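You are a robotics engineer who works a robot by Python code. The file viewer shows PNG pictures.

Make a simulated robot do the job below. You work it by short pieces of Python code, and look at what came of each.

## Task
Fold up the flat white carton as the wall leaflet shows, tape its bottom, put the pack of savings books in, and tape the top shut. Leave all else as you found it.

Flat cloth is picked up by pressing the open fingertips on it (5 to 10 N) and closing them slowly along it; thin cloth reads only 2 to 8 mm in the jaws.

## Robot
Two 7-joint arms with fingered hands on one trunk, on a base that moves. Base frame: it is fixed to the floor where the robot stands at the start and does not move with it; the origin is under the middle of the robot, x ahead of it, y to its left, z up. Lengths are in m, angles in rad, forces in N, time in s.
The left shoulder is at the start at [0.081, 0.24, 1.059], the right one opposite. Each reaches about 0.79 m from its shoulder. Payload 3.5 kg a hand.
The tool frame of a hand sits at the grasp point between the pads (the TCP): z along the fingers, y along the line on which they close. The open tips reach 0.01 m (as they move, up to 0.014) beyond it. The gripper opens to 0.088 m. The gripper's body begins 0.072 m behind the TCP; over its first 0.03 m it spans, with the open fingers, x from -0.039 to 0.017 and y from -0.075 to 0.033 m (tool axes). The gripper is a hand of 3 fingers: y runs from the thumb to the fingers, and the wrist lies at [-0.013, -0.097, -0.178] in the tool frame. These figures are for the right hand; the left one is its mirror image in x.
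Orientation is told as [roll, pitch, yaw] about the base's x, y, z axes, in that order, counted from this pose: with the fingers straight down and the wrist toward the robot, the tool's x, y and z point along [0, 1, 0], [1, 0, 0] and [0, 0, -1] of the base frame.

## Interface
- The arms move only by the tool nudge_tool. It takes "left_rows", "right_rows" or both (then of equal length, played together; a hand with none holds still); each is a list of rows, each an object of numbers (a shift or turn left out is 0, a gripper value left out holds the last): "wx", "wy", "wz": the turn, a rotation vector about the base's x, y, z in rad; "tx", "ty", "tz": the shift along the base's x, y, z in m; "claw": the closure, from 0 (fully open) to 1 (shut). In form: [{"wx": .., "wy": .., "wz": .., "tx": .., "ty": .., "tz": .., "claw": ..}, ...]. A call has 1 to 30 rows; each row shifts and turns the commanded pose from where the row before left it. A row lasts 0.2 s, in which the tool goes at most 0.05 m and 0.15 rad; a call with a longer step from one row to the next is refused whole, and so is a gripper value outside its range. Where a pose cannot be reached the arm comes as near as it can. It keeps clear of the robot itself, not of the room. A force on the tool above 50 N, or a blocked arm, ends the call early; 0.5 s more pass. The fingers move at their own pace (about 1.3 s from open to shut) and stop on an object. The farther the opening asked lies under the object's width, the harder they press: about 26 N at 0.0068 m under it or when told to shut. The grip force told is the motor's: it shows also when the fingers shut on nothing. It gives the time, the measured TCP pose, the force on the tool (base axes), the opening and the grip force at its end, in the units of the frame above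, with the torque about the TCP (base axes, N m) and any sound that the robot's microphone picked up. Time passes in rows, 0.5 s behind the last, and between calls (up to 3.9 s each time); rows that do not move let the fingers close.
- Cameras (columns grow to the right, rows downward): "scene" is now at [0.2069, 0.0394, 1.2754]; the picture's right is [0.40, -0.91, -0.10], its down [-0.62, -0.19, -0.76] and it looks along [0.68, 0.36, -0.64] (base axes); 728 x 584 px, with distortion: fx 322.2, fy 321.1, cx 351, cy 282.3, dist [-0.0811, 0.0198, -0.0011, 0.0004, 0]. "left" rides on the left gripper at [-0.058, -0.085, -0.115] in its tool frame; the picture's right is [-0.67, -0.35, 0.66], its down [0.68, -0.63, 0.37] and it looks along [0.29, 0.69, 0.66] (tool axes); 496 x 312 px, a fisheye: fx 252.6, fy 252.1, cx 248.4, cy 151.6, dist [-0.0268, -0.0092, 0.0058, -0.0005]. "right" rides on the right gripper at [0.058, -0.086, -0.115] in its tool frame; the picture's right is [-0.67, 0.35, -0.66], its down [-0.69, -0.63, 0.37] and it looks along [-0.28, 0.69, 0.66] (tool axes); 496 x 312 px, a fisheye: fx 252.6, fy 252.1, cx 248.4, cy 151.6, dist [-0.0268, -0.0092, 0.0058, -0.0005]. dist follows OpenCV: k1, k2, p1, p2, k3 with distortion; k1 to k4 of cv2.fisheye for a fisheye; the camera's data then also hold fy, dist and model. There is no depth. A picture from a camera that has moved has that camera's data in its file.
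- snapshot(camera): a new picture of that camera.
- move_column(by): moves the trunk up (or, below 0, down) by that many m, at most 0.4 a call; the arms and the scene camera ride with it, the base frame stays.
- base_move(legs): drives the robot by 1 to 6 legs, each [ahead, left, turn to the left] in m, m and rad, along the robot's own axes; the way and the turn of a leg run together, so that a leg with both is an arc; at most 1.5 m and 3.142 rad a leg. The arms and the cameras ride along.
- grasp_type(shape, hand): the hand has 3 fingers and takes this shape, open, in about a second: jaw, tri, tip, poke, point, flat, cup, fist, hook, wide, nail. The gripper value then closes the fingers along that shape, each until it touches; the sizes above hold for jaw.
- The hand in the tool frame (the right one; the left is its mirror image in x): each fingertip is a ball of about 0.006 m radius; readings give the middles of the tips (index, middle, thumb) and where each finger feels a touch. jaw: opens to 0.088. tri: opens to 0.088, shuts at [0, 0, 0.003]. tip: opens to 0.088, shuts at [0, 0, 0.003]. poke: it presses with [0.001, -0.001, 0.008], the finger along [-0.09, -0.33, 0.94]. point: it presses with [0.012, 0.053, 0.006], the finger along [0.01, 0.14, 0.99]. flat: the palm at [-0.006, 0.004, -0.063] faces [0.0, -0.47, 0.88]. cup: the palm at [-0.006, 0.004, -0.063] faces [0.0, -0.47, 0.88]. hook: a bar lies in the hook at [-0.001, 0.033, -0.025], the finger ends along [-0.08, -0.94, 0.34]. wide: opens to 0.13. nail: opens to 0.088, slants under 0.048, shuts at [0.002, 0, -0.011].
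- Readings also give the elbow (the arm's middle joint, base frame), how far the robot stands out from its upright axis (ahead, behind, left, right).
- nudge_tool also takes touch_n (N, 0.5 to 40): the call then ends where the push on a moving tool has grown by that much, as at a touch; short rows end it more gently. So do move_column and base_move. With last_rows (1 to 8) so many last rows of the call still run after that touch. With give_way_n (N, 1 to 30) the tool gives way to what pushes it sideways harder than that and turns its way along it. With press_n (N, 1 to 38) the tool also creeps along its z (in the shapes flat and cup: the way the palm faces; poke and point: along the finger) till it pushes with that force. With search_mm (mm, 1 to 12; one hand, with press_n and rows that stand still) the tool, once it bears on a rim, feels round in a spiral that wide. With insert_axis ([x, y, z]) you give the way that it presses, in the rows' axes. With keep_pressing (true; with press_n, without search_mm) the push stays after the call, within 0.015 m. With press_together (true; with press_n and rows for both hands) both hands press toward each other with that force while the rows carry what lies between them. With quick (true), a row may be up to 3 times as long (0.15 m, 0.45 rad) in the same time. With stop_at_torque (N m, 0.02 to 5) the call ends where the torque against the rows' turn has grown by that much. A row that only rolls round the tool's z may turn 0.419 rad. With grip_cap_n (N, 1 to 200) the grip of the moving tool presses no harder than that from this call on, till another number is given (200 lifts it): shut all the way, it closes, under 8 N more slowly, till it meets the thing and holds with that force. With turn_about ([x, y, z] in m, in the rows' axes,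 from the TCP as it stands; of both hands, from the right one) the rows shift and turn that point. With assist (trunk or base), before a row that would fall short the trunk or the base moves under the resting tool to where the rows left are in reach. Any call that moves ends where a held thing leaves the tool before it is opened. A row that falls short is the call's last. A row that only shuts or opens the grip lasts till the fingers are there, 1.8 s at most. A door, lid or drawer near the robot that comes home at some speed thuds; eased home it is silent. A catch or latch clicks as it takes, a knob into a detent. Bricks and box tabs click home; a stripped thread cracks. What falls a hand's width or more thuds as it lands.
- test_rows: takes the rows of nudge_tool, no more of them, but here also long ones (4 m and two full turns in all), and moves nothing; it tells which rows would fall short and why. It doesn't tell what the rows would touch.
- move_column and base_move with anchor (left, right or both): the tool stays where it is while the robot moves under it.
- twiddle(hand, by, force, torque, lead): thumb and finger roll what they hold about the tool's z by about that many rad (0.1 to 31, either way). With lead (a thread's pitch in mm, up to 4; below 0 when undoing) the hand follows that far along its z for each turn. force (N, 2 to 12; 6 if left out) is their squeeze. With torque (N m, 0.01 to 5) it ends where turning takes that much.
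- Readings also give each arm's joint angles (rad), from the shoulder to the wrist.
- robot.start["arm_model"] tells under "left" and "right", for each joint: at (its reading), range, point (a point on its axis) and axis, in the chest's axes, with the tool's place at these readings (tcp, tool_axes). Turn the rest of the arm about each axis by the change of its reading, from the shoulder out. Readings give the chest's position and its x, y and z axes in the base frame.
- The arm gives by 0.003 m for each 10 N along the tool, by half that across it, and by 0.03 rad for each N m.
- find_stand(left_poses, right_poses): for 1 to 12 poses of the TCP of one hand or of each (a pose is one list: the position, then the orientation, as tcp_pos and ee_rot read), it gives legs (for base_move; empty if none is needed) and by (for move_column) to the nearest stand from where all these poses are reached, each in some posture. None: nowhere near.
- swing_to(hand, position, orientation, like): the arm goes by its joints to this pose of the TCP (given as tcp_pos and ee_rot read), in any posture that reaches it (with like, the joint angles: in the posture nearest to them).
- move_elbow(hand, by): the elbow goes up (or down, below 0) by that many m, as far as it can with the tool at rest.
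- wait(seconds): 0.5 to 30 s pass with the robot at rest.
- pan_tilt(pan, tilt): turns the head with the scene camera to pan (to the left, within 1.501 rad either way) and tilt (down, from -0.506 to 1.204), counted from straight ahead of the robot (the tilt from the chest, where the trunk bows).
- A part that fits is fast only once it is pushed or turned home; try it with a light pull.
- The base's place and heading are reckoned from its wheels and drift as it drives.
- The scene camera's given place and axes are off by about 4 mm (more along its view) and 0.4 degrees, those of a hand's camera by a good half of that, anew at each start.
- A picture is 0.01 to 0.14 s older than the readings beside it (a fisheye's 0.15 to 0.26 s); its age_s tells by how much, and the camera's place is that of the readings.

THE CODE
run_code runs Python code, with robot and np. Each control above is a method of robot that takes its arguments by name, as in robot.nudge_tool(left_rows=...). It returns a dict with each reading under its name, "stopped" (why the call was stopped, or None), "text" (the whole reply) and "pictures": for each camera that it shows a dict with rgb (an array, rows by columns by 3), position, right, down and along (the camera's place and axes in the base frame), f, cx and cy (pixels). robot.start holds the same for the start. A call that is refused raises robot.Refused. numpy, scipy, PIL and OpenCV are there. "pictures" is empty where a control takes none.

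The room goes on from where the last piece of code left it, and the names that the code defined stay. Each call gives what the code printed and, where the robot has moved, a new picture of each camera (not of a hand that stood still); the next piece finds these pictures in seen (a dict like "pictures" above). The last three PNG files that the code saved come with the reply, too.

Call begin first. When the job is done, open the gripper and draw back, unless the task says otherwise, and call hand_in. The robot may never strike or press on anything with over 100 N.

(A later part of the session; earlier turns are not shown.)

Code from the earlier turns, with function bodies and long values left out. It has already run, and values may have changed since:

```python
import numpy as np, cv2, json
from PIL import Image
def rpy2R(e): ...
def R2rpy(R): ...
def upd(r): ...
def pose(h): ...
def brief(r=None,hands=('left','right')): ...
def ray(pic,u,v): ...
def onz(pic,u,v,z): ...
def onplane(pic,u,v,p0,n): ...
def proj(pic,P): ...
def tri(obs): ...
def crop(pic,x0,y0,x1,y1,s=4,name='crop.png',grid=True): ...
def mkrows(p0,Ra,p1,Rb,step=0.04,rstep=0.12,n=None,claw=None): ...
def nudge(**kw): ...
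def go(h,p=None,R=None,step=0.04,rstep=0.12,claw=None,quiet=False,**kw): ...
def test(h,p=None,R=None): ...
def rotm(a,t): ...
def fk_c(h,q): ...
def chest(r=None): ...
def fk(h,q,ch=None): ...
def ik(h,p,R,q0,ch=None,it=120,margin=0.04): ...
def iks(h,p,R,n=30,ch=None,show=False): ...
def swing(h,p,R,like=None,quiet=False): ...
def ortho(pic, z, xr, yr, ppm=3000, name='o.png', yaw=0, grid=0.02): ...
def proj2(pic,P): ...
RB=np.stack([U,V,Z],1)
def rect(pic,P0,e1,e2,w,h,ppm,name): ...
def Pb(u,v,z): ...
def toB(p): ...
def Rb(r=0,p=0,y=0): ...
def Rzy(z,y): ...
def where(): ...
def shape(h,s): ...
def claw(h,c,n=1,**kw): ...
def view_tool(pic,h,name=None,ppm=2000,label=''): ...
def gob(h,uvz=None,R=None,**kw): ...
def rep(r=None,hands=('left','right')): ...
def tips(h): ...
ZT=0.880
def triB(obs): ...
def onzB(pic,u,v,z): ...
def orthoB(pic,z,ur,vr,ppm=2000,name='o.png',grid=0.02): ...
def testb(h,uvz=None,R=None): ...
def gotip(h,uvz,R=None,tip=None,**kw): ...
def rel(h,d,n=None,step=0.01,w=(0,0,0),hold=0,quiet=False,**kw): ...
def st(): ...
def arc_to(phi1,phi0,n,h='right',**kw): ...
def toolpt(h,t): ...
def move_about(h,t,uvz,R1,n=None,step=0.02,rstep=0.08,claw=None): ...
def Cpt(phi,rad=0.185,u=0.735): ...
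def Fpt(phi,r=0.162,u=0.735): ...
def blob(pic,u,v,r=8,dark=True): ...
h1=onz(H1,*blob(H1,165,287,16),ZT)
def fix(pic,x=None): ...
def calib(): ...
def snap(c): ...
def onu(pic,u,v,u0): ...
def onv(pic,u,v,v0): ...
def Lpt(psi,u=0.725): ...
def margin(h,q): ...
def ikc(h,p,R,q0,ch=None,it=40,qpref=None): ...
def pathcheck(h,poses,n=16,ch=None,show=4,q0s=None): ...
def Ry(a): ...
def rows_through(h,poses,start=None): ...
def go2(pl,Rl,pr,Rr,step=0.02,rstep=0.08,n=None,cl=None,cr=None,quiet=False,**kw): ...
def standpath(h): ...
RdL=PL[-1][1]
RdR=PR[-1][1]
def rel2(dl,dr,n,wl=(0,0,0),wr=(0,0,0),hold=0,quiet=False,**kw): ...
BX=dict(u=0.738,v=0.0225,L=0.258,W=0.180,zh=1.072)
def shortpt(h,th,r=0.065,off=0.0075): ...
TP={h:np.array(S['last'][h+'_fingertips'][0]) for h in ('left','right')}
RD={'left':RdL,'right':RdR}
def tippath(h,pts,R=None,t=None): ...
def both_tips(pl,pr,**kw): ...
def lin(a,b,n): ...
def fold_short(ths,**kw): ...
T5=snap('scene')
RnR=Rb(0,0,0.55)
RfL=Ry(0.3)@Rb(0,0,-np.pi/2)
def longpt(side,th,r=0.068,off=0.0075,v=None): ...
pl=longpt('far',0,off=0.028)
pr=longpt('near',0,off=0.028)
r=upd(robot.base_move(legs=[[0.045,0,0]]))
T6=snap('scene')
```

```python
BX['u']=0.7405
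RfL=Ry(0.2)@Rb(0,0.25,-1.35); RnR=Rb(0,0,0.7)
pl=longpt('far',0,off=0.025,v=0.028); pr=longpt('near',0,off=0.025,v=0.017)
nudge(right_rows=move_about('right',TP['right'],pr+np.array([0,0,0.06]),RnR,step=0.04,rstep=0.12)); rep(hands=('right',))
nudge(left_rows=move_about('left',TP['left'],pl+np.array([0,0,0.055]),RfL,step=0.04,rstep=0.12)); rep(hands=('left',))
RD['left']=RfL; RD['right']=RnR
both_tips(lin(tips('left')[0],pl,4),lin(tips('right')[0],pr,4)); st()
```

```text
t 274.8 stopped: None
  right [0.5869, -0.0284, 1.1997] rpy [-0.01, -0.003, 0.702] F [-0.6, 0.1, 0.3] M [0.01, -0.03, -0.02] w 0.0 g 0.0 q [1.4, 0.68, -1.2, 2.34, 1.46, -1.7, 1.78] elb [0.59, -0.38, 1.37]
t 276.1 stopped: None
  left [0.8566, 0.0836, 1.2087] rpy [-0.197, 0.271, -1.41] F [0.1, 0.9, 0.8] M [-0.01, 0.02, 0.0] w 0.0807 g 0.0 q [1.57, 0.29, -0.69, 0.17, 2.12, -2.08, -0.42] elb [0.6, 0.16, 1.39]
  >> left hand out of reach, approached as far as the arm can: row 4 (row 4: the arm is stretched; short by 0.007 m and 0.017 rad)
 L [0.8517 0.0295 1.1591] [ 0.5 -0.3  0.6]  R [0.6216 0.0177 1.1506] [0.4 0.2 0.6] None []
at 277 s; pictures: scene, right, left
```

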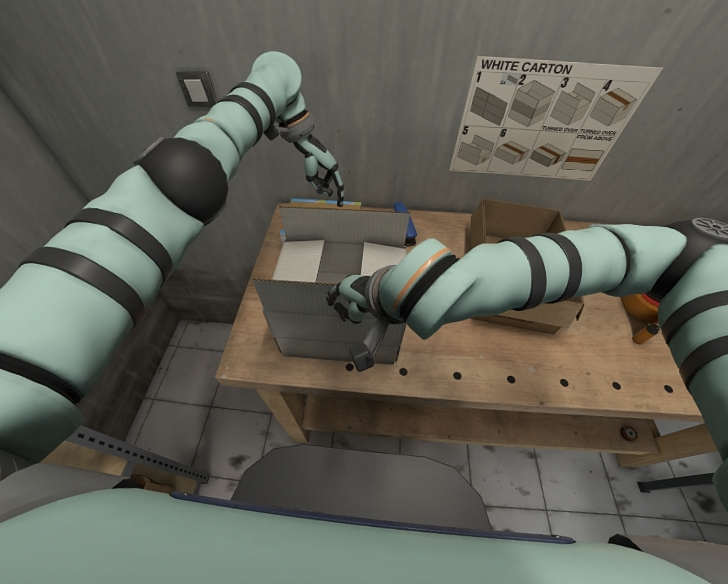

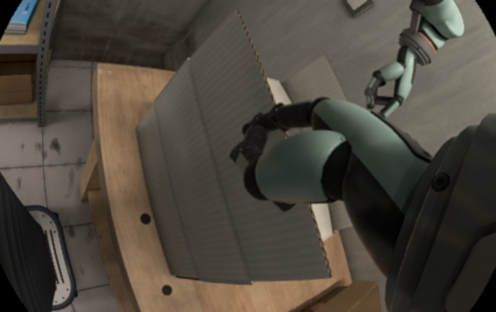

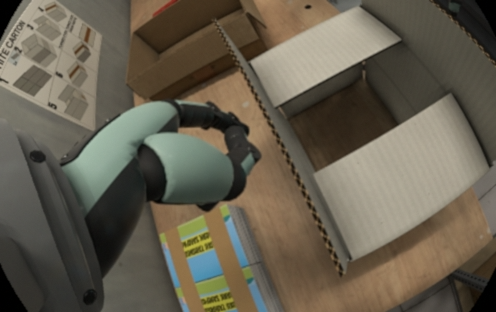

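```python
rep()
RfL=Ry(0.03)@Rb(0,0.4,-1.05); RD['left']=RfL
print('rel thumb',np.round(toB(RfL@(np.array([-0.0151,0.0263,-0.0229])-TP['left'])),3),'wrist',np.round(toB(RfL@(np.array([0.013,-0.097,-0.178])-TP['left'])),3))
nudge(left_rows=move_about('left',TP['left'],(0.85,0.028,1.16),RfL,n=5)); rep(hands=('left',))
both_tips(lin(tips('left')[0],longpt('far',0,off=0.018,v=0.028),4),lin(tips('right')[0],longpt('near',0,off=0.018,v=0.017),4)); st(); rep()
```

```text
t 277.4 stopped: None
  left [0.8546, 0.0816, 1.1714] rpy [-0.2, 0.291, -1.406] F [0.5, -0.3, 0.6] M [-0.02, 0.03, 0.0] w 0.0807 g 0.2 q [1.5, 0.28, -0.71, 0.22, 2.06, -2.0, -0.45] elb [0.61, 0.16, 1.37]
  right [0.5893, -0.0256, 1.1514] rpy [-0.002, 0.005, 0.703] F [0.4, 0.2, 0.6] M [-0.01, 0.02, 0.01] w 0.0 g 0.0 q [1.28, 0.63, -1.28, 2.3, 1.29, -1.66, 1.74] elb [0.59, -0.38, 1.33]
  >> left hand out of reach, approached as far as the arm can: row 3 (row 3: the arm is stretched; short by 0.008 m and 0.0 rad)
rel thumb [-0.01   0.012  0.031] wrist [-0.006  0.072  0.222]
t 278.7 stopped: None
  left [0.8343, 0.0779, 1.1807] rpy [-0.021, 0.41, -1.057] F [0.0, -0.5, 1.2] M [0.01, -0.0, -0.01] w 0.0807 g 0.2 q [1.28, 0.5, -0.76, 1.02, 1.9, -1.98, 0.25] elb [0.59, 0.25, 1.32]
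 L [0.8483 0.0297 1.1406] [-0.1 -0.5  0.1]  R [0.631  0.0163 1.139 ] [-0.1 -0.4  0.4] None []
t 280.0 stopped: None
  left [0.8351, 0.0775, 1.1609] rpy [-0.032, 0.416, -1.061] F [-0.1, -0.5, 0.1] M [0.04, -0.0, 0.0] w 0.0807 g 0.1 q [1.25, 0.48, -0.76, 1.0, 1.87, -1.94, 0.22] elb [0.59, 0.24, 1.32]
  right [0.5983, -0.0268, 1.1395] rpy [0.007, 0.002, 0.694] F [-0.1, -0.4, 0.4] M [0.01, 0.03, 0.03] w 0.0 g 0.1 q [1.24, 0.64, -1.28, 2.28, 1.24, -1.63, 1.7] elb [0.58, -0.39, 1.32]
at 280 s; pictures: scene, right, left
```

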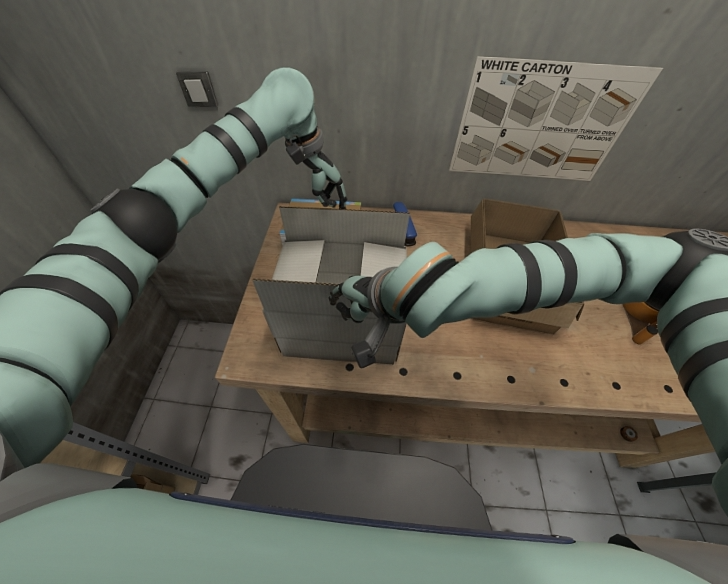

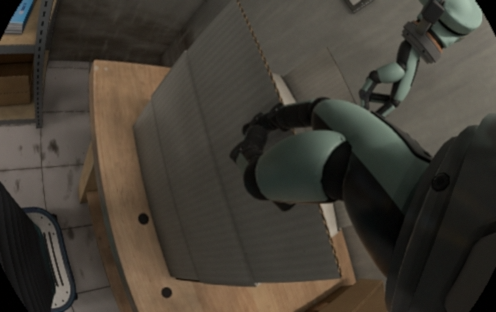

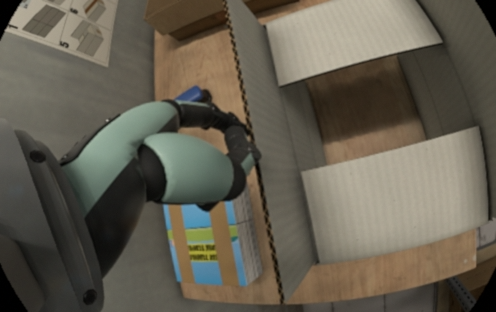

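```python
def fold_long(ths,vl=0.028,vr=0.017,**kw):
    r=both_tips([longpt('far',t,v=vl) for t in ths],[longpt('near',t,v=vr) for t in ths],**kw); print(ths[-1],end=''); st(); return r
both_tips(lin(tips('left')[0],longpt('far',0,v=0.028),3),lin(tips('right')[0],longpt('near',0,v=0.017),3)); st()
for ths in ([5,10,15,20],[25,30,35,40,45],[52,58,64,70]):
    r=fold_long(ths)
    if max(np.linalg.norm(r['left_force']),np.linalg.norm(r['right_force']))>9: break
```

```text
L [0.8387 0.0288 1.14  ] [-0.  -0.9  0. ]  R [0.6398 0.0125 1.1389] [-0.2  0.3 -0.7] None ['left_touch: [[-0.016, 0.0505, 0.0013], -, -]']
20 L [0.8175 0.0302 1.1375] [7.2 1.8 0.2]  R [0.662  0.0135 1.1359] [-6.1 -1.2  3.2] None ['left_touch: [[-0.0121, 0.0556, 0.0006], -, -]', 'right_touch: [[0.0099, 0.0537, 0.0055], -, -]']
45 L [0.8179 0.0288 1.1379] [32.7  9.1 11.5]  R [0.6666 0.0133 1.1301] [-34.7  -8.1  29.8] None ['left_touch: [[0.0023, 0.0631, -0.0069], -, -]', 'right_touch: [[0.0163, 0.0468, 0.0093], -, -]']
at 284 s; pictures: scene, right, left
```

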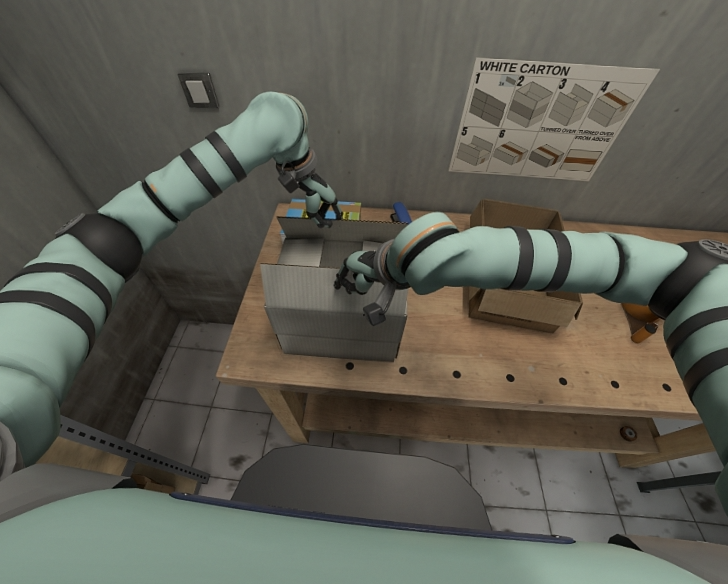

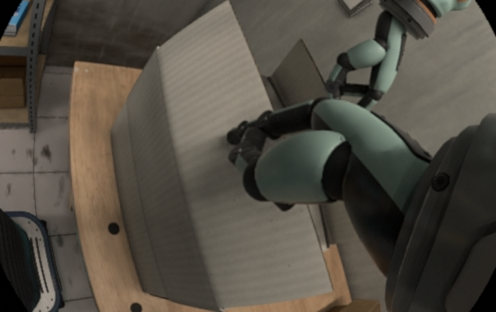

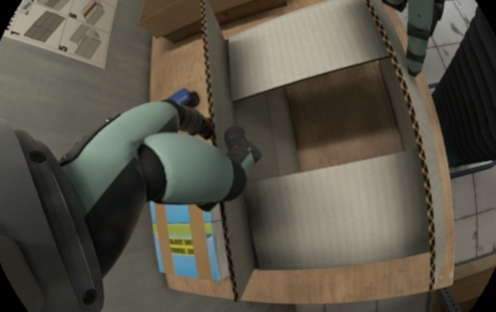

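```python
r=nudge(left_rows=[{'tx':float(x),'ty':float(y),'tz':float(z)} for x,y,z in [RB@np.array([0.012,0,0.004])]*5],right_rows=[{'tx':float(x),'ty':float(y),'tz':float(z)} for x,y,z in [RB@np.array([-0.012,0,0.004])]*5]); st()
rel2((-0.01,0.02,0.06),(0,-0.02,0.06),3)
T7=snap('scene'); crop(T7,230,185,450,380,5,'b.png')
```

```text
L [0.8357 0.0342 1.1462] [-0.2 -0.1  0.9]  R [0.6467 0.0131 1.1504] [-0.   0.6  0.3] None []
t 286.8 stopped: None
  left [0.8244, 0.0965, 1.2248] rpy [-0.034, 0.418, -1.074] F [-0.5, 0.2, -0.2] M [-0.02, 0.02, 0.0] w 0.0807 g 0.1 q [1.33, 0.59, -0.77, 1.08, 2.06, -2.09, 0.33] elb [0.6, 0.26, 1.35]
  right [0.6004, -0.0504, 1.2041] rpy [-0.004, 0.008, 0.699] F [-0.6, -0.1, -0.6] M [-0.01, 0.01, -0.02] w 0.0004 g 0.2 q [1.39, 0.76, -1.18, 2.35, 1.48, -1.64, 1.69] elb [0.58, -0.4, 1.37]
at 287 s; pictures: scene, right, left, b.png
```

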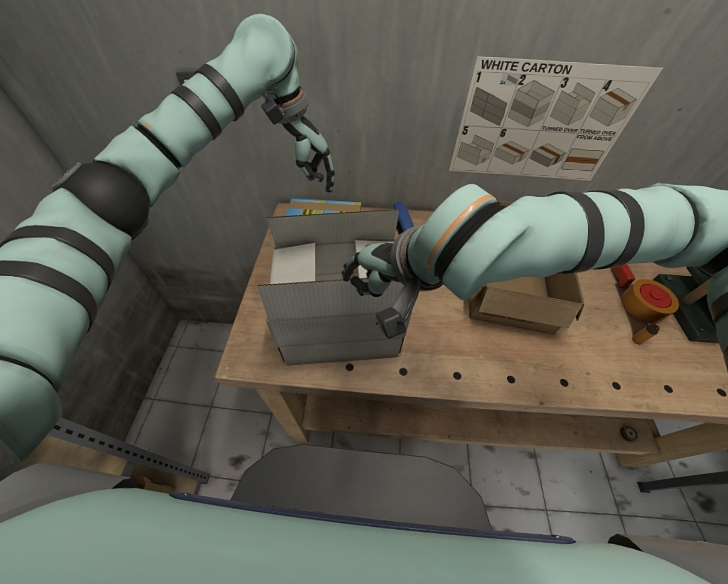

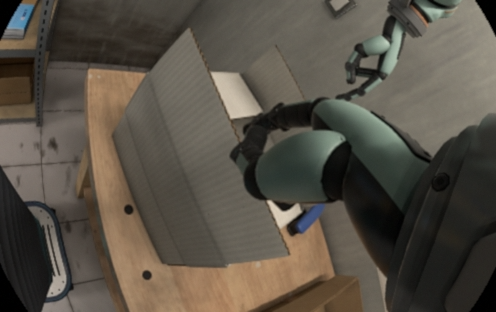

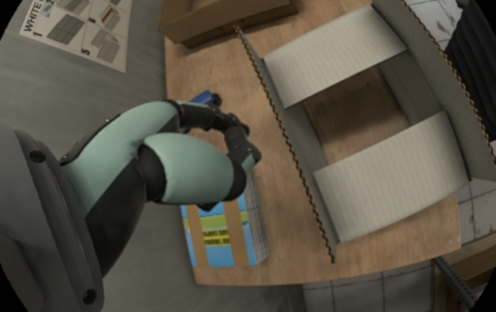

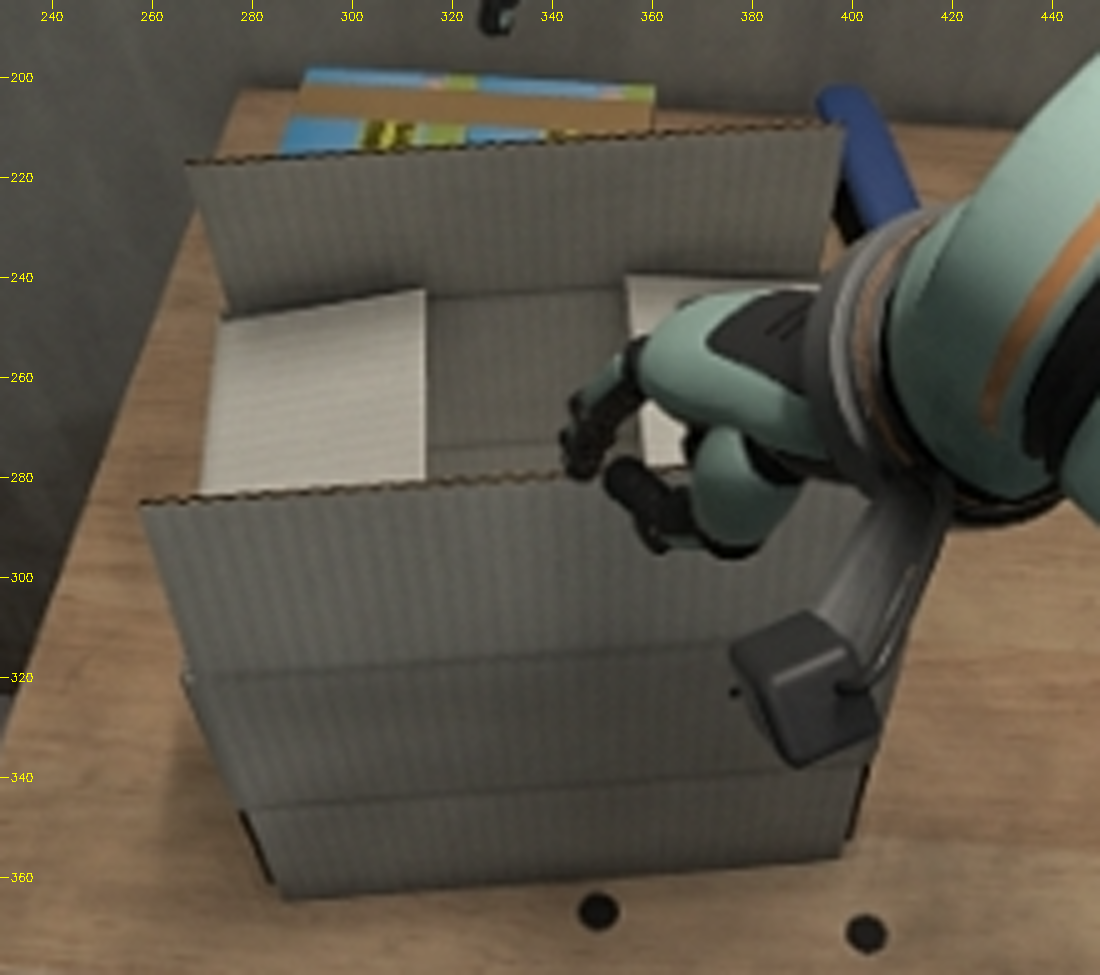

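```python
RD['left']=RdL; RD['right']=RdR
nudge(right_rows=move_about('right',TP['right'],(0.74,-0.15,1.22),RdR,step=0.04,rstep=0.12))
nudge(left_rows=move_about('left',TP['left'],(0.74,0.2,1.22),RdL,step=0.04,rstep=0.12)); rep()
T7=snap('scene'); crop(T7,230,185,450,380,5,'b.png'); orthoB(T7,1.074,(0.6,0.88),(-0.18,0.22),2500,'a.png');
```

```text
t 291.1 stopped: None
  left [0.7495, 0.2519, 1.2209] rpy [0.003, -0.002, -1.572] F [-1.2, 0.9, -0.3] M [0.04, -0.02, 0.01] w 0.0807 g 0.2 q [0.87, 0.98, -0.33, 1.39, 2.52, -2.17, -0.32] elb [0.5, 0.4, 1.29]
  right [0.753, -0.201, 1.2166] rpy [0.004, -0.004, 1.567] F [-0.4, -0.9, -0.5] M [-0.03, -0.02, 0.0] w 0.0004 g 0.0 q [1.15, 0.96, -0.85, 1.54, 2.37, -1.59, -0.34] elb [0.54, -0.47, 1.34]
at 291 s; pictures: scene, right, left, b.png, a.png
```

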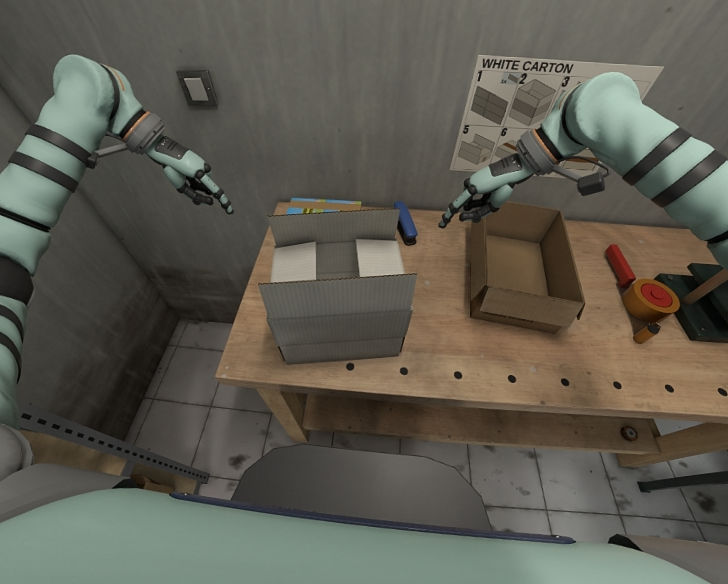

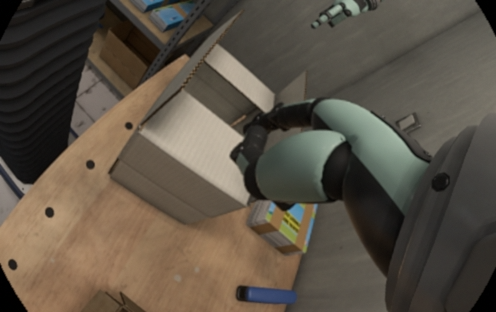

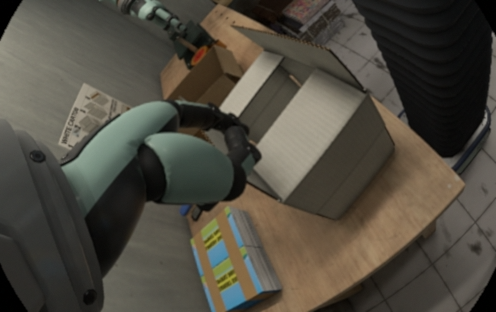

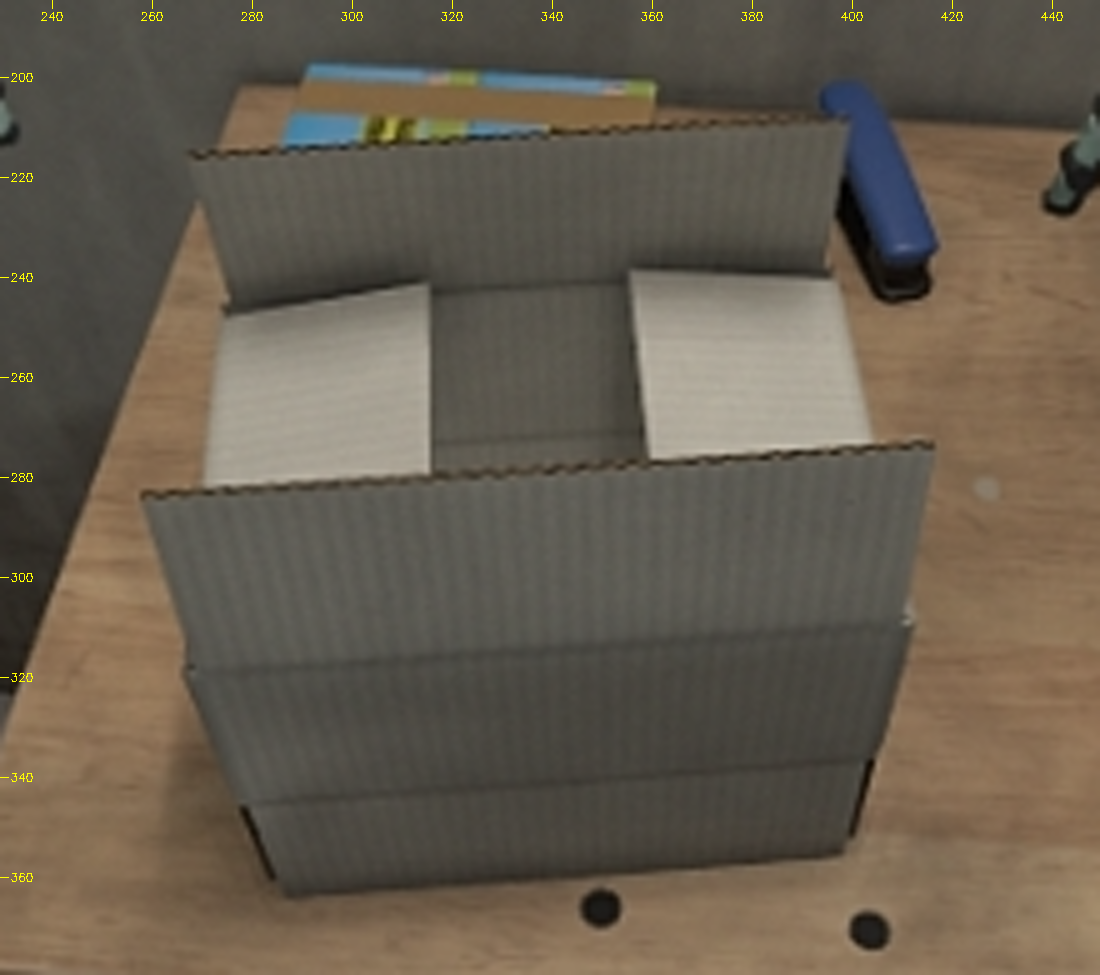

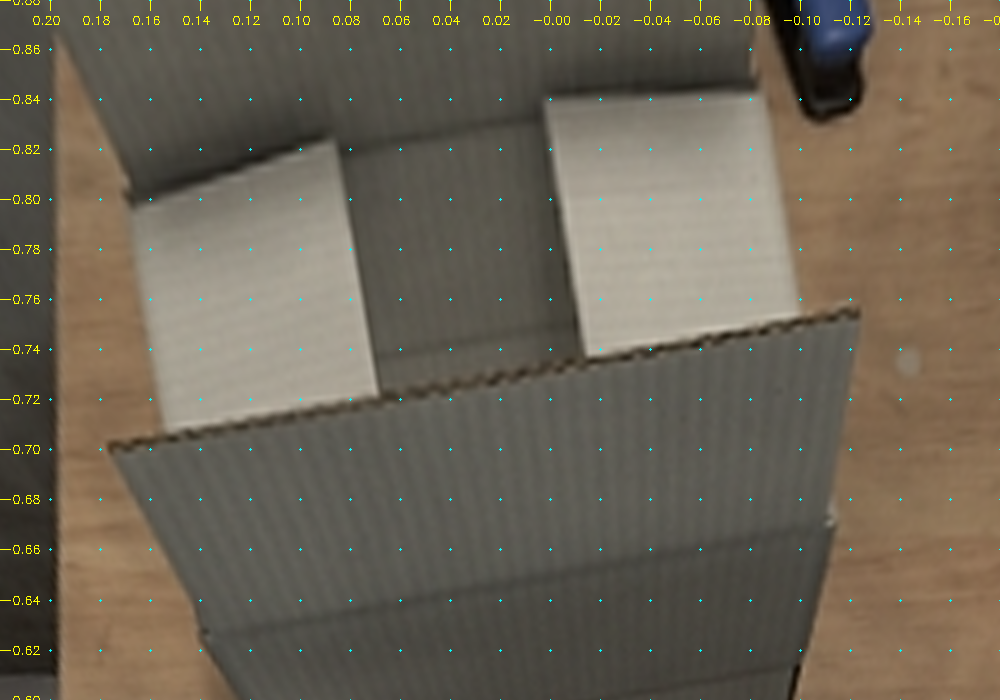

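```python
BX.update(u=0.735,v=0.028,yaw=np.radians(9.7))
def boxpt(a,b,z,B=None):
    B=B or BX; c,s=np.cos(B['yaw']),np.sin(B['yaw']); return np.array([B['u']+c*a-s*b,B['v']+s*a+c*b,z])
def shortpt(h,th,r=0.065,off=0.0075):
    s=1 if h=='left' else -1; a=np.radians(th)
    return boxpt(0,s*(BX['L']/2-r*np.sin(a)+off*np.cos(a)),BX['zh']+r*np.cos(a)+off*np.sin(a))
def longpt(side,th,r=0.068,off=0.0075,b=0):
    s=1 if side=='far' else -1; a=np.radians(th)
    return boxpt(s*(BX['W']/2-r*np.sin(a)+off*np.cos(a)),b,BX['zh']+r*np.cos(a)+off*np.sin(a))
both_tips(lin(tips('left')[0],boxpt(0,0.16,1.02),7),lin(tips('right')[0],boxpt(0,-0.16,1.02),7)); st()
both_tips(lin(tips('left')[0],boxpt(0,0.142,1.02),3),lin(tips('right')[0],boxpt(0,-0.142,1.02),3)); st()
both_tips(lin(tips('left')[0],boxpt(0,0.128,1.02),7),lin(tips('right')[0],boxpt(0,-0.128,1.02),7),touch_n=3); st()
print(np.linalg.norm(tips('left')[0]-tips('right')[0]))
```

```text
L [0.7077 0.1834 1.0195] [0.2 0.4 0.2]  R [ 0.762  -0.1344  1.019 ] [-0.2  0.4  1. ] None []
 L [0.7131 0.1701 1.0203] [-0.5  0.6 -0.1]  R [ 0.76   -0.1133  1.0188] [ 0.2 -0.2  0.1] None []
 L [0.7121 0.1635 1.0179] [-0.8  1.7 -0.5]  R [ 0.7588 -0.1107  1.016 ] [ 0.7 -2.6 -0.7] stopped in row 6 (left hand): the force on the tool changed by as much as was asked; the commanded pose now lies on the row's line, as far along as the tool got ['left_touch: [[-0.0086, 0.0573, -0.0026], -, -]', 'right_touch: [[0.0149, 0.0566, -0.0025], -, -]']
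0.27816032016024717
at 296 s; pictures: scene, right, left
```

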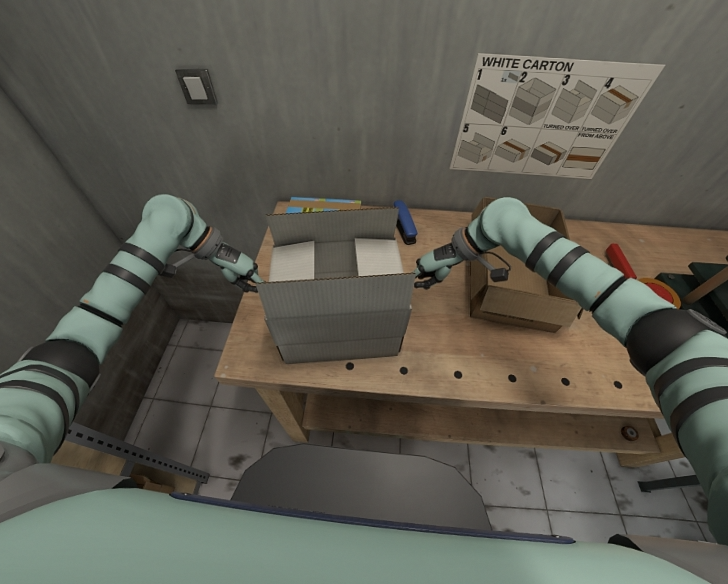

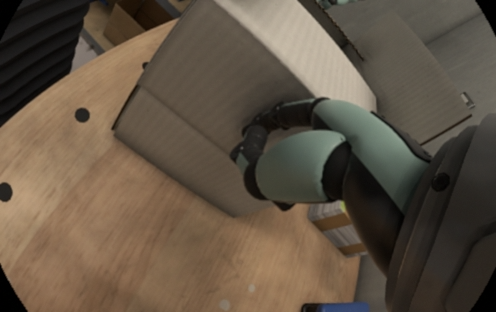

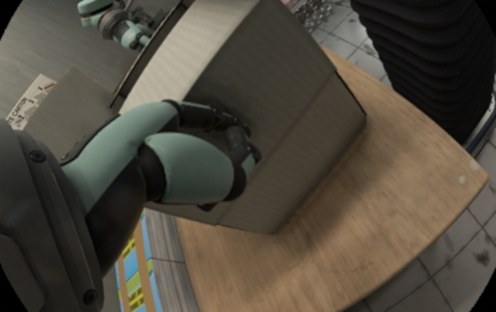

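```python
cl,cr=tips('left')[0],tips('right')[0]; c=(cl+cr)/2; hl=np.linalg.norm(cl-cr)/2-0.0005
ys=np.linspace(BX['yaw'],0,9)[1:]
cs=lin(c,np.array([0.738,0.025,c[2]]),8)
both_tips([cc+hl*np.array([-np.sin(y),np.cos(y),0]) for cc,y in zip(cs,ys)],[cc-hl*np.array([-np.sin(y),np.cos(y),0]) for cc,y in zip(cs,ys)],touch_n=6); st()
rel2((0,0.02,0),(0,-0.02,0),3,quiet=True)
rel2((0,0.02,0.13),(0,-0.02,0.13),4,quiet=True)
T7=snap('scene'); orthoB(T7,1.074,(0.6,0.88),(-0.18,0.22),2500,'a.png');
```

```text
L [0.7369 0.163  1.016 ] [0.  2.9 1.1]  R [ 0.7374 -0.1143  1.0146] [ 0.7 -3.  -0.9] None ['left_touch: [[-0.009, 0.0593, -0.0019], -, -]', 'right_touch: [[0.0098, 0.0585, -0.0038], -, -]']
at 301 s; pictures: scene, right, left, a.png
```

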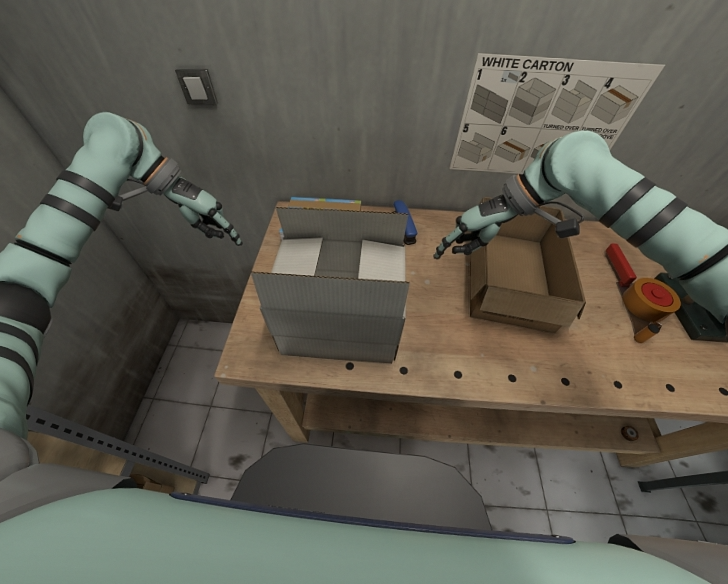

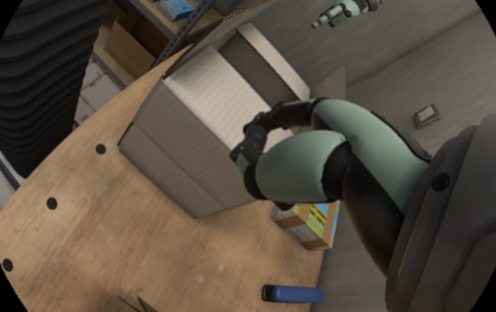

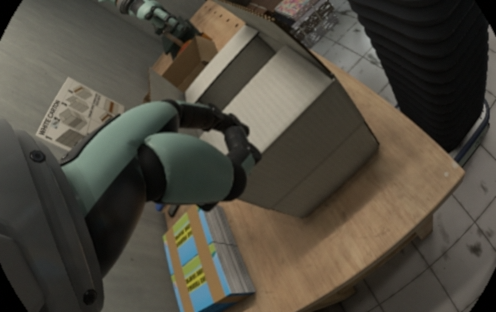

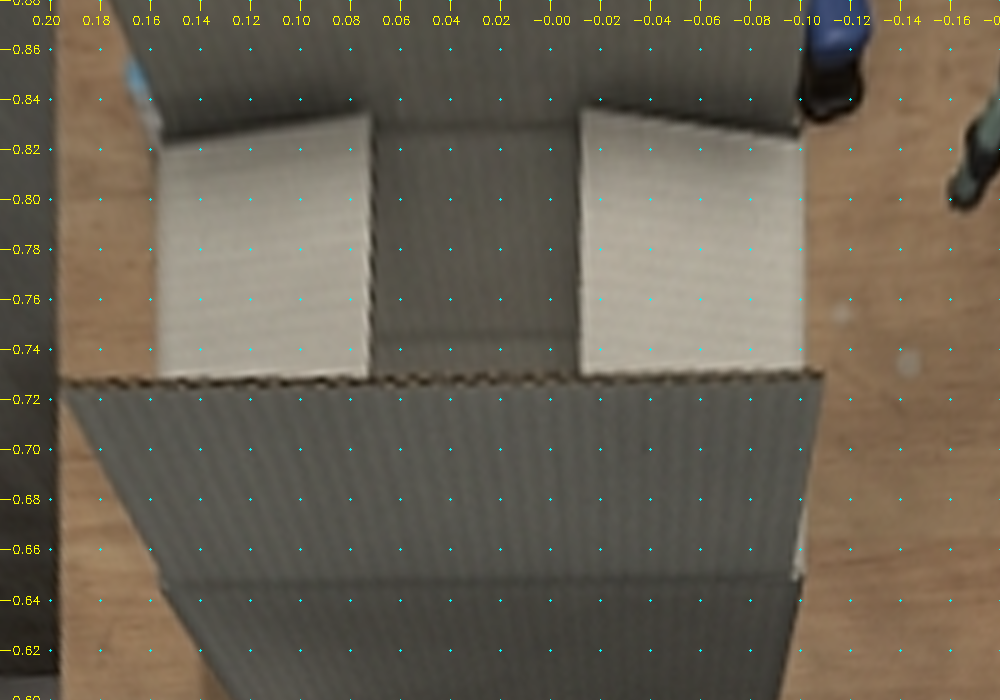

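```python
BX.update(u=0.737,v=0.0255,yaw=0.0,L=0.261)
RD['left']=Rb(0,0.5,-np.pi/2); RD['right']=Rb(0,0.5,np.pi/2)
nudge(left_rows=move_about('left',TP['left'],shortpt('left',50),RD['left'],n=8),right_rows=move_about('right',TP['right'],shortpt('right',50),RD['right'],n=8)); st()
fold_short([62,74,86,95],touch_n=8); fold_short([102,109,116],touch_n=6); fold_short([120,124,128],touch_n=4); upd(robot.wait(seconds=1))
for ths in ([120,112,104],[100,97],[94],[91],[88],[84]):
    r=fold_short(ths)
fold_short([70,55])
T7=snap('scene'); orthoB(T7,1.074,(0.6,0.88),(-0.18,0.22),2500,'a.png');
```

```text
L [0.7396 0.1127 1.1196] [0.2 0.7 0.1]  R [ 0.738  -0.0637  1.1199] [-0.7 -0.1 -0.2] None []
95 L [0.7383 0.0909 1.0758] [-0.2  0.   0.6]  R [ 0.7359 -0.0431  1.0739] [ 0.7 -0.1  0.9] None ['left_touch: [[-0.0093, 0.058, 0.0043], -, -]', 'right_touch: [[0.0089, 0.0579, 0.0033], -, -]']
116 L [0.7377 0.0958 1.0492] [ 1.5 -0.5  2.9]  R [ 0.7389 -0.0471  1.0487] [-0.9  0.6  2.5] None ['left_touch: [[-0.0117, 0.0565, 0.0037], -, -]', 'right_touch: [[0.0121, 0.0553, 0.0036], -, -]']
128 L [0.7365 0.0993 1.0373] [ 0.1 -1.4  2.3]  R [ 0.7374 -0.0519  1.037 ] [1.1 0.4 4. ] None ['left_touch: [[-0.0122, 0.0514, 0.0038], -, -]', 'right_touch: [[0.0124, 0.0538, 0.0048], -, -]']
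104 L [0.7393 0.0919 1.0622] [-0.2  0.2  1.5]  R [ 0.738 -0.046  1.063] [ 0.5 -0.2  0.5] None ['left_touch: [[-0.0091, 0.0572, 0.0045], -, -]', 'right_touch: [[0.009, 0.0554, 0.0052], -, -]']
97 L [0.7361 0.0914 1.0705] [-0.7  0.9  0.9]  R [ 0.737  -0.0451  1.0719] [-0.1  0.5  0.3] None ['left_touch: [[-0.0084, 0.0581, 0.0042], -, -]']
94 L [0.7379 0.0921 1.0747] [0.6 0.1 0.4]  R [ 0.7366 -0.0438  1.0753] [0.1 0.8 0.7] None ['left_touch: [[-0.0087, 0.0562, 0.0037], -, -]']
91 L [0.7381 0.0924 1.0772] [-1.  -0.3 -0.8]  R [ 0.7383 -0.0436  1.0779] [ 0.4  0.5 -0.1] None []
88 L [0.7371 0.0906 1.0819] [-0.4  0.2 -0.2]  R [ 0.7359 -0.0437  1.0842] [ 0.7 -0.5 -0.1] None []
84 L [0.7368 0.0908 1.0862] [-0.7 -0.9 -0.2]  R [ 0.7381 -0.0476  1.0847] [-1.   0.   0.3] None []
55 L [0.7389 0.1069 1.1155] [-1.  -0.7 -0.4]  R [ 0.7363 -0.0602  1.1178] [-0.5 -0.  -0.1] None []
at 315 s; pictures: scene, right, left, a.png
```

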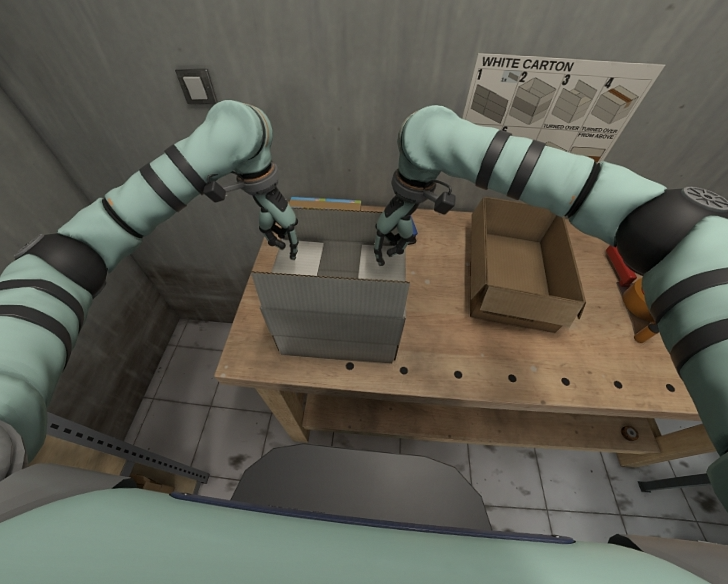

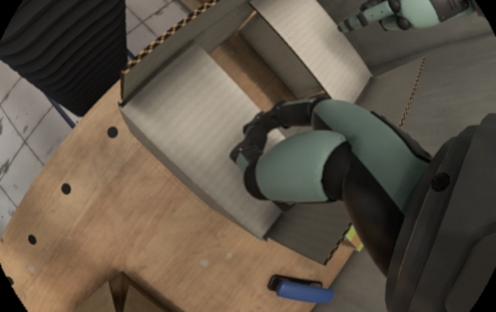

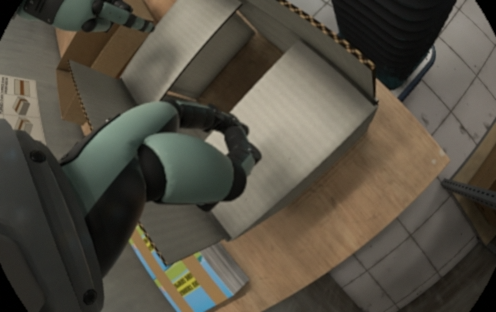

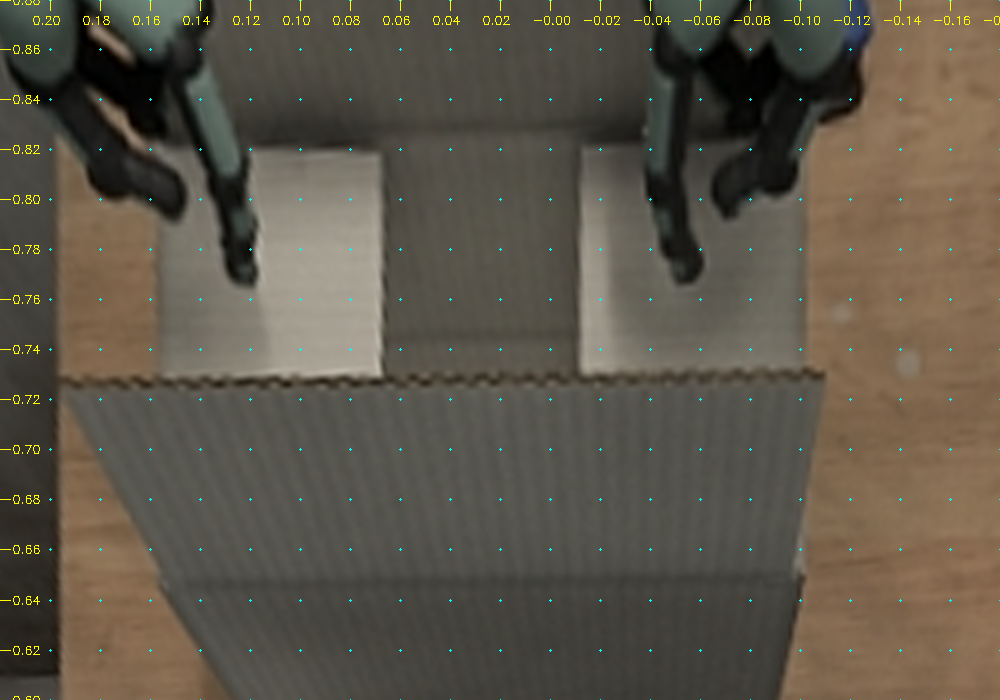

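```python
rel2((0,0.03,0.10),(0,-0.03,0.10),4,quiet=True)
pl=longpt('far',0,off=0.018,b=0.003); pr=longpt('near',0,off=0.018,b=-0.003)
nudge(right_rows=move_about('right',TP['right'],pr+np.array([0,0,0.06]),RnR,step=0.04,rstep=0.12)); rep(hands=('right',))
nudge(left_rows=move_about('left',TP['left'],pl+np.array([0,0,0.055]),RfL,step=0.04,rstep=0.12)); rep(hands=('left',))
RD['left']=RfL; RD['right']=RnR
both_tips(lin(tips('left')[0],pl,4),lin(tips('right')[0],pr,4),touch_n=3); st()
def fold_long(ths,bl=0.003,br=-0.003,**kw):
    r=both_tips([longpt('far',t,b=bl) for t in ths],[longpt('near',t,b=br) for t in ths],**kw); print(ths[-1],end=''); st(); return r
both_tips(lin(tips('left')[0],longpt('far',0,b=0.003),3),lin(tips('right')[0],longpt('near',0,b=-0.003),3)); st()
for ths in ([5,10,15,20],[24,28,32]):
    r=fold_long(ths,touch_n=8)
    if r['stopped'] or max(np.linalg.norm(r['left_force']),np.linalg.norm(r['right_force']))>9: break
```

```text
t 319.0 stopped: None
  right [0.5967, -0.0232, 1.1971] rpy [-0.004, 0.001, 0.702] F [0.2, 0.6, 1.0] M [0.0, 0.01, 0.01] w 0.0806 g 0.0 q [1.52, 0.7, -1.31, 2.3, 1.44, -1.54, 1.76] elb [0.59, -0.37, 1.39]
t 320.6 stopped: None
  left [0.8324, 0.0768, 1.2145] rpy [-0.035, 0.416, -1.067] F [0.4, 0.3, -0.8] M [-0.01, -0.01, 0.01] w 0.0001 g 0.0 q [1.36, 0.52, -0.78, 1.0, 2.01, -2.05, 0.3] elb [0.6, 0.24, 1.35]
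 L [0.8468 0.0275 1.1381] [ 0.   0.3 -0.1]  R [0.6257 0.0188 1.1382] [-0.7  0.2  0. ] None []
 L [0.8342 0.0308 1.1414] [-0.  -0.3 -0.5]  R [0.6357 0.0209 1.1391] [-0.3  0.2 -0.9] None []
20 L [0.8146 0.0254 1.1366] [ 5.3 -0.4 -0.2]  R [0.6568 0.019  1.1363] [-4.7 -0.8  2.1] None ['left_touch: [[-0.0126, 0.0544, 0.0007], -, -]', 'right_touch: [[0.0094, 0.0536, 0.0056], -, -]']
32 L [0.8008 0.0307 1.1368] [ 7.4 -0.2  1.8]  R [0.6729 0.0188 1.13  ] [-7.7 -0.5  1.4] None ['left_touch: [[-0.015, 0.0573, 0.004], -, -]', 'right_touch: [[0.0083, 0.0576, 0.0046], -, -]']
at 327 s; pictures: scene, right, left
```

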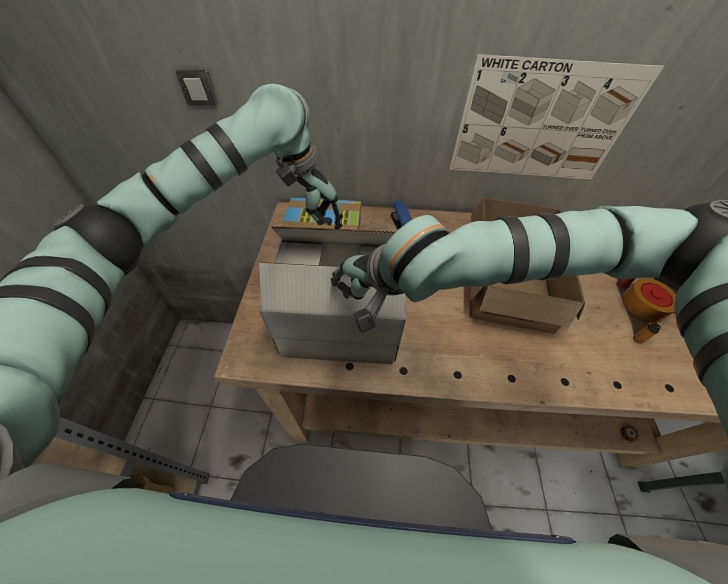

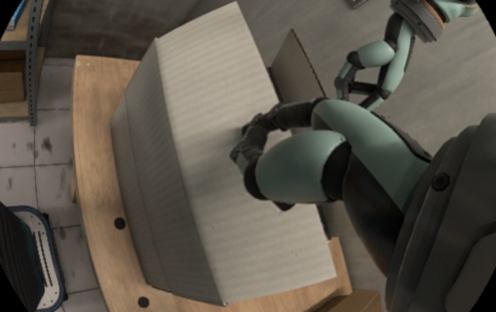

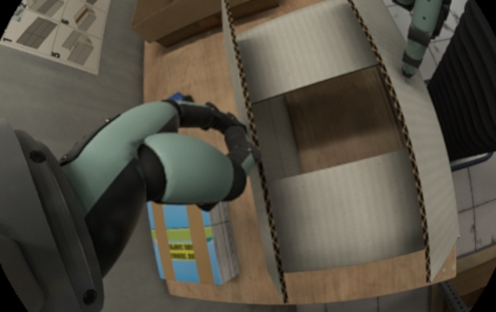

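```python
for ths in ([36,40,44],[49,54,59],[64,69,74],[78,82],[85,88]):
    r=fold_long(ths,touch_n=5)
    if r['stopped'] or max(np.linalg.norm(r['left_force']),np.linalg.norm(r['right_force']))>11: break
```

```text
44 L [0.7825 0.0288 1.1278] [ 5.2 -0.   3.9]  R [0.6913 0.0211 1.1253] [-4.7 -0.8  2.6] None ['left_touch: [[-0.0174, 0.055, 0.0051], -, -]', 'right_touch: [[0.0083, 0.0619, 0.0028], -, -]']
59 L [0.7706 0.0292 1.1119] [4.5 0.8 3.9]  R [0.7006 0.0217 1.1132] [-3.3 -0.   3.8] None ['left_touch: [[-0.0148, 0.0566, 0.0039], -, -]', 'right_touch: [[0.0092, 0.0609, 0.0032], -, -]']
74 L [0.7649 0.0288 1.0975] [2.2 0.2 4.1]  R [0.7089 0.022  1.0954] [-3.3  1.2  3.2] None ['left_touch: [[-0.0159, 0.0574, 0.0028], -, -]', 'right_touch: [[0.0092, 0.0578, 0.0047], -, -]']
82 L [0.7602 0.029  1.0888] [ 2.1 -0.2  4.7]  R [0.7136 0.0208 1.088 ] [-2.6  1.3  3.7] None ['left_touch: [[-0.0161, 0.0555, 0.0046], -, -]', 'right_touch: [[0.0089, 0.057, 0.0039], -, -]']
88 L [0.7582 0.0288 1.081 ] [ 1.7 -0.4  4.5]  R [0.7156 0.0194 1.08  ] [0.6 1.  4.7] None ['left_touch: [[-0.0088, 0.0567, 0.0038], -, -]', 'right_touch: [[0.0108, 0.0545, 0.0038], -, -]']
at 333 s; pictures: scene, right, left
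```

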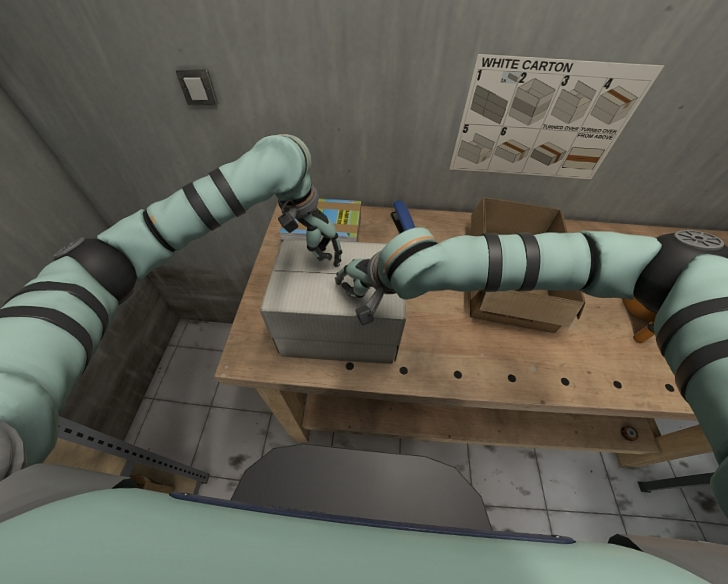

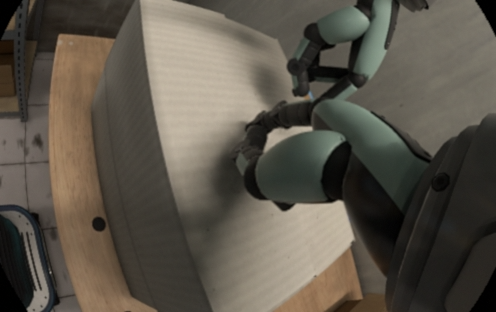

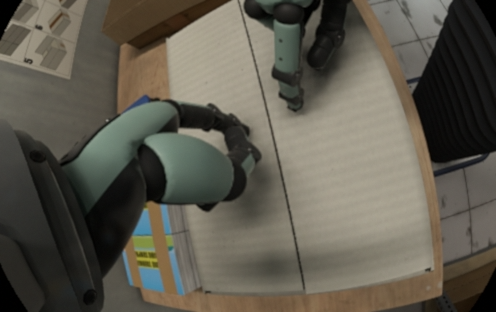

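```python
Image.fromarray(snap('left')['rgb']).save('c.png')
for i in range(6):
    r=rel2((0,0,-0.0015),(0,0,-0.0015),1,quiet=True); st()
    if r['left_force'][2]+r['right_force'][2]>17: break
upd(robot.wait(seconds=2)); st()
for ths in ([86,80,74],[68,62],[58],[54],[48],[40]):
    r=fold_long(ths)
    if 'touch' not in r['text']: break
```

```text
L [0.7583 0.0279 1.0799] [ 1.8 -1.5  3.2]  R [0.7156 0.0184 1.079 ] [-1.   2.   4.3] None ['left_touch: [[-0.0092, 0.058, 0.0033], -, -]', 'right_touch: [[0.0122, 0.0561, 0.0042], -, -]']
 L [0.7576 0.0284 1.0794] [-0.4 -0.8  6.4]  R [0.7135 0.0195 1.078 ] [0.1 0.7 7.7] None ['left_touch: [[-0.0091, 0.0568, 0.0041], -, -]', 'right_touch: [[0.0134, 0.0562, 0.0034], -, -]']
 L [0.7564 0.0299 1.08  ] [0.1 0.8 9.4]  R [0.7135 0.0193 1.0776] [0.3 1.  8.3] None ['left_touch: [[-0.0091, 0.0571, 0.0055], -, -]', 'right_touch: [[0.0137, 0.0573, 0.004], -, -]']
 L [0.7576 0.0289 1.0799] [-0.5  0.6  9.2]  R [0.7141 0.0185 1.0773] [0.3 0.9 7.6] None ['left_touch: [[-0.008, 0.057, 0.0046], -, -]', 'right_touch: [[0.0144, 0.0556, 0.0043], -, -]']
74 L [0.7677 0.0264 1.0926] [ 0.5 -0.2  1. ]  R [0.7029 0.0122 1.09  ] [-0.6 -0.8  2.2] None ['left_touch: [[-0.0151, 0.0608, 0.0031], -, -]', 'right_touch: [[0.0073, 0.0511, 0.0072], -, -]']
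62 L [0.7706 0.0319 1.1088] [ 0.7  1.1 -0.1]  R [0.7038 0.021  1.1064] [-0.4 -0.2  0.2] None []
at 339 s; pictures: scene, right, left, c.png
```

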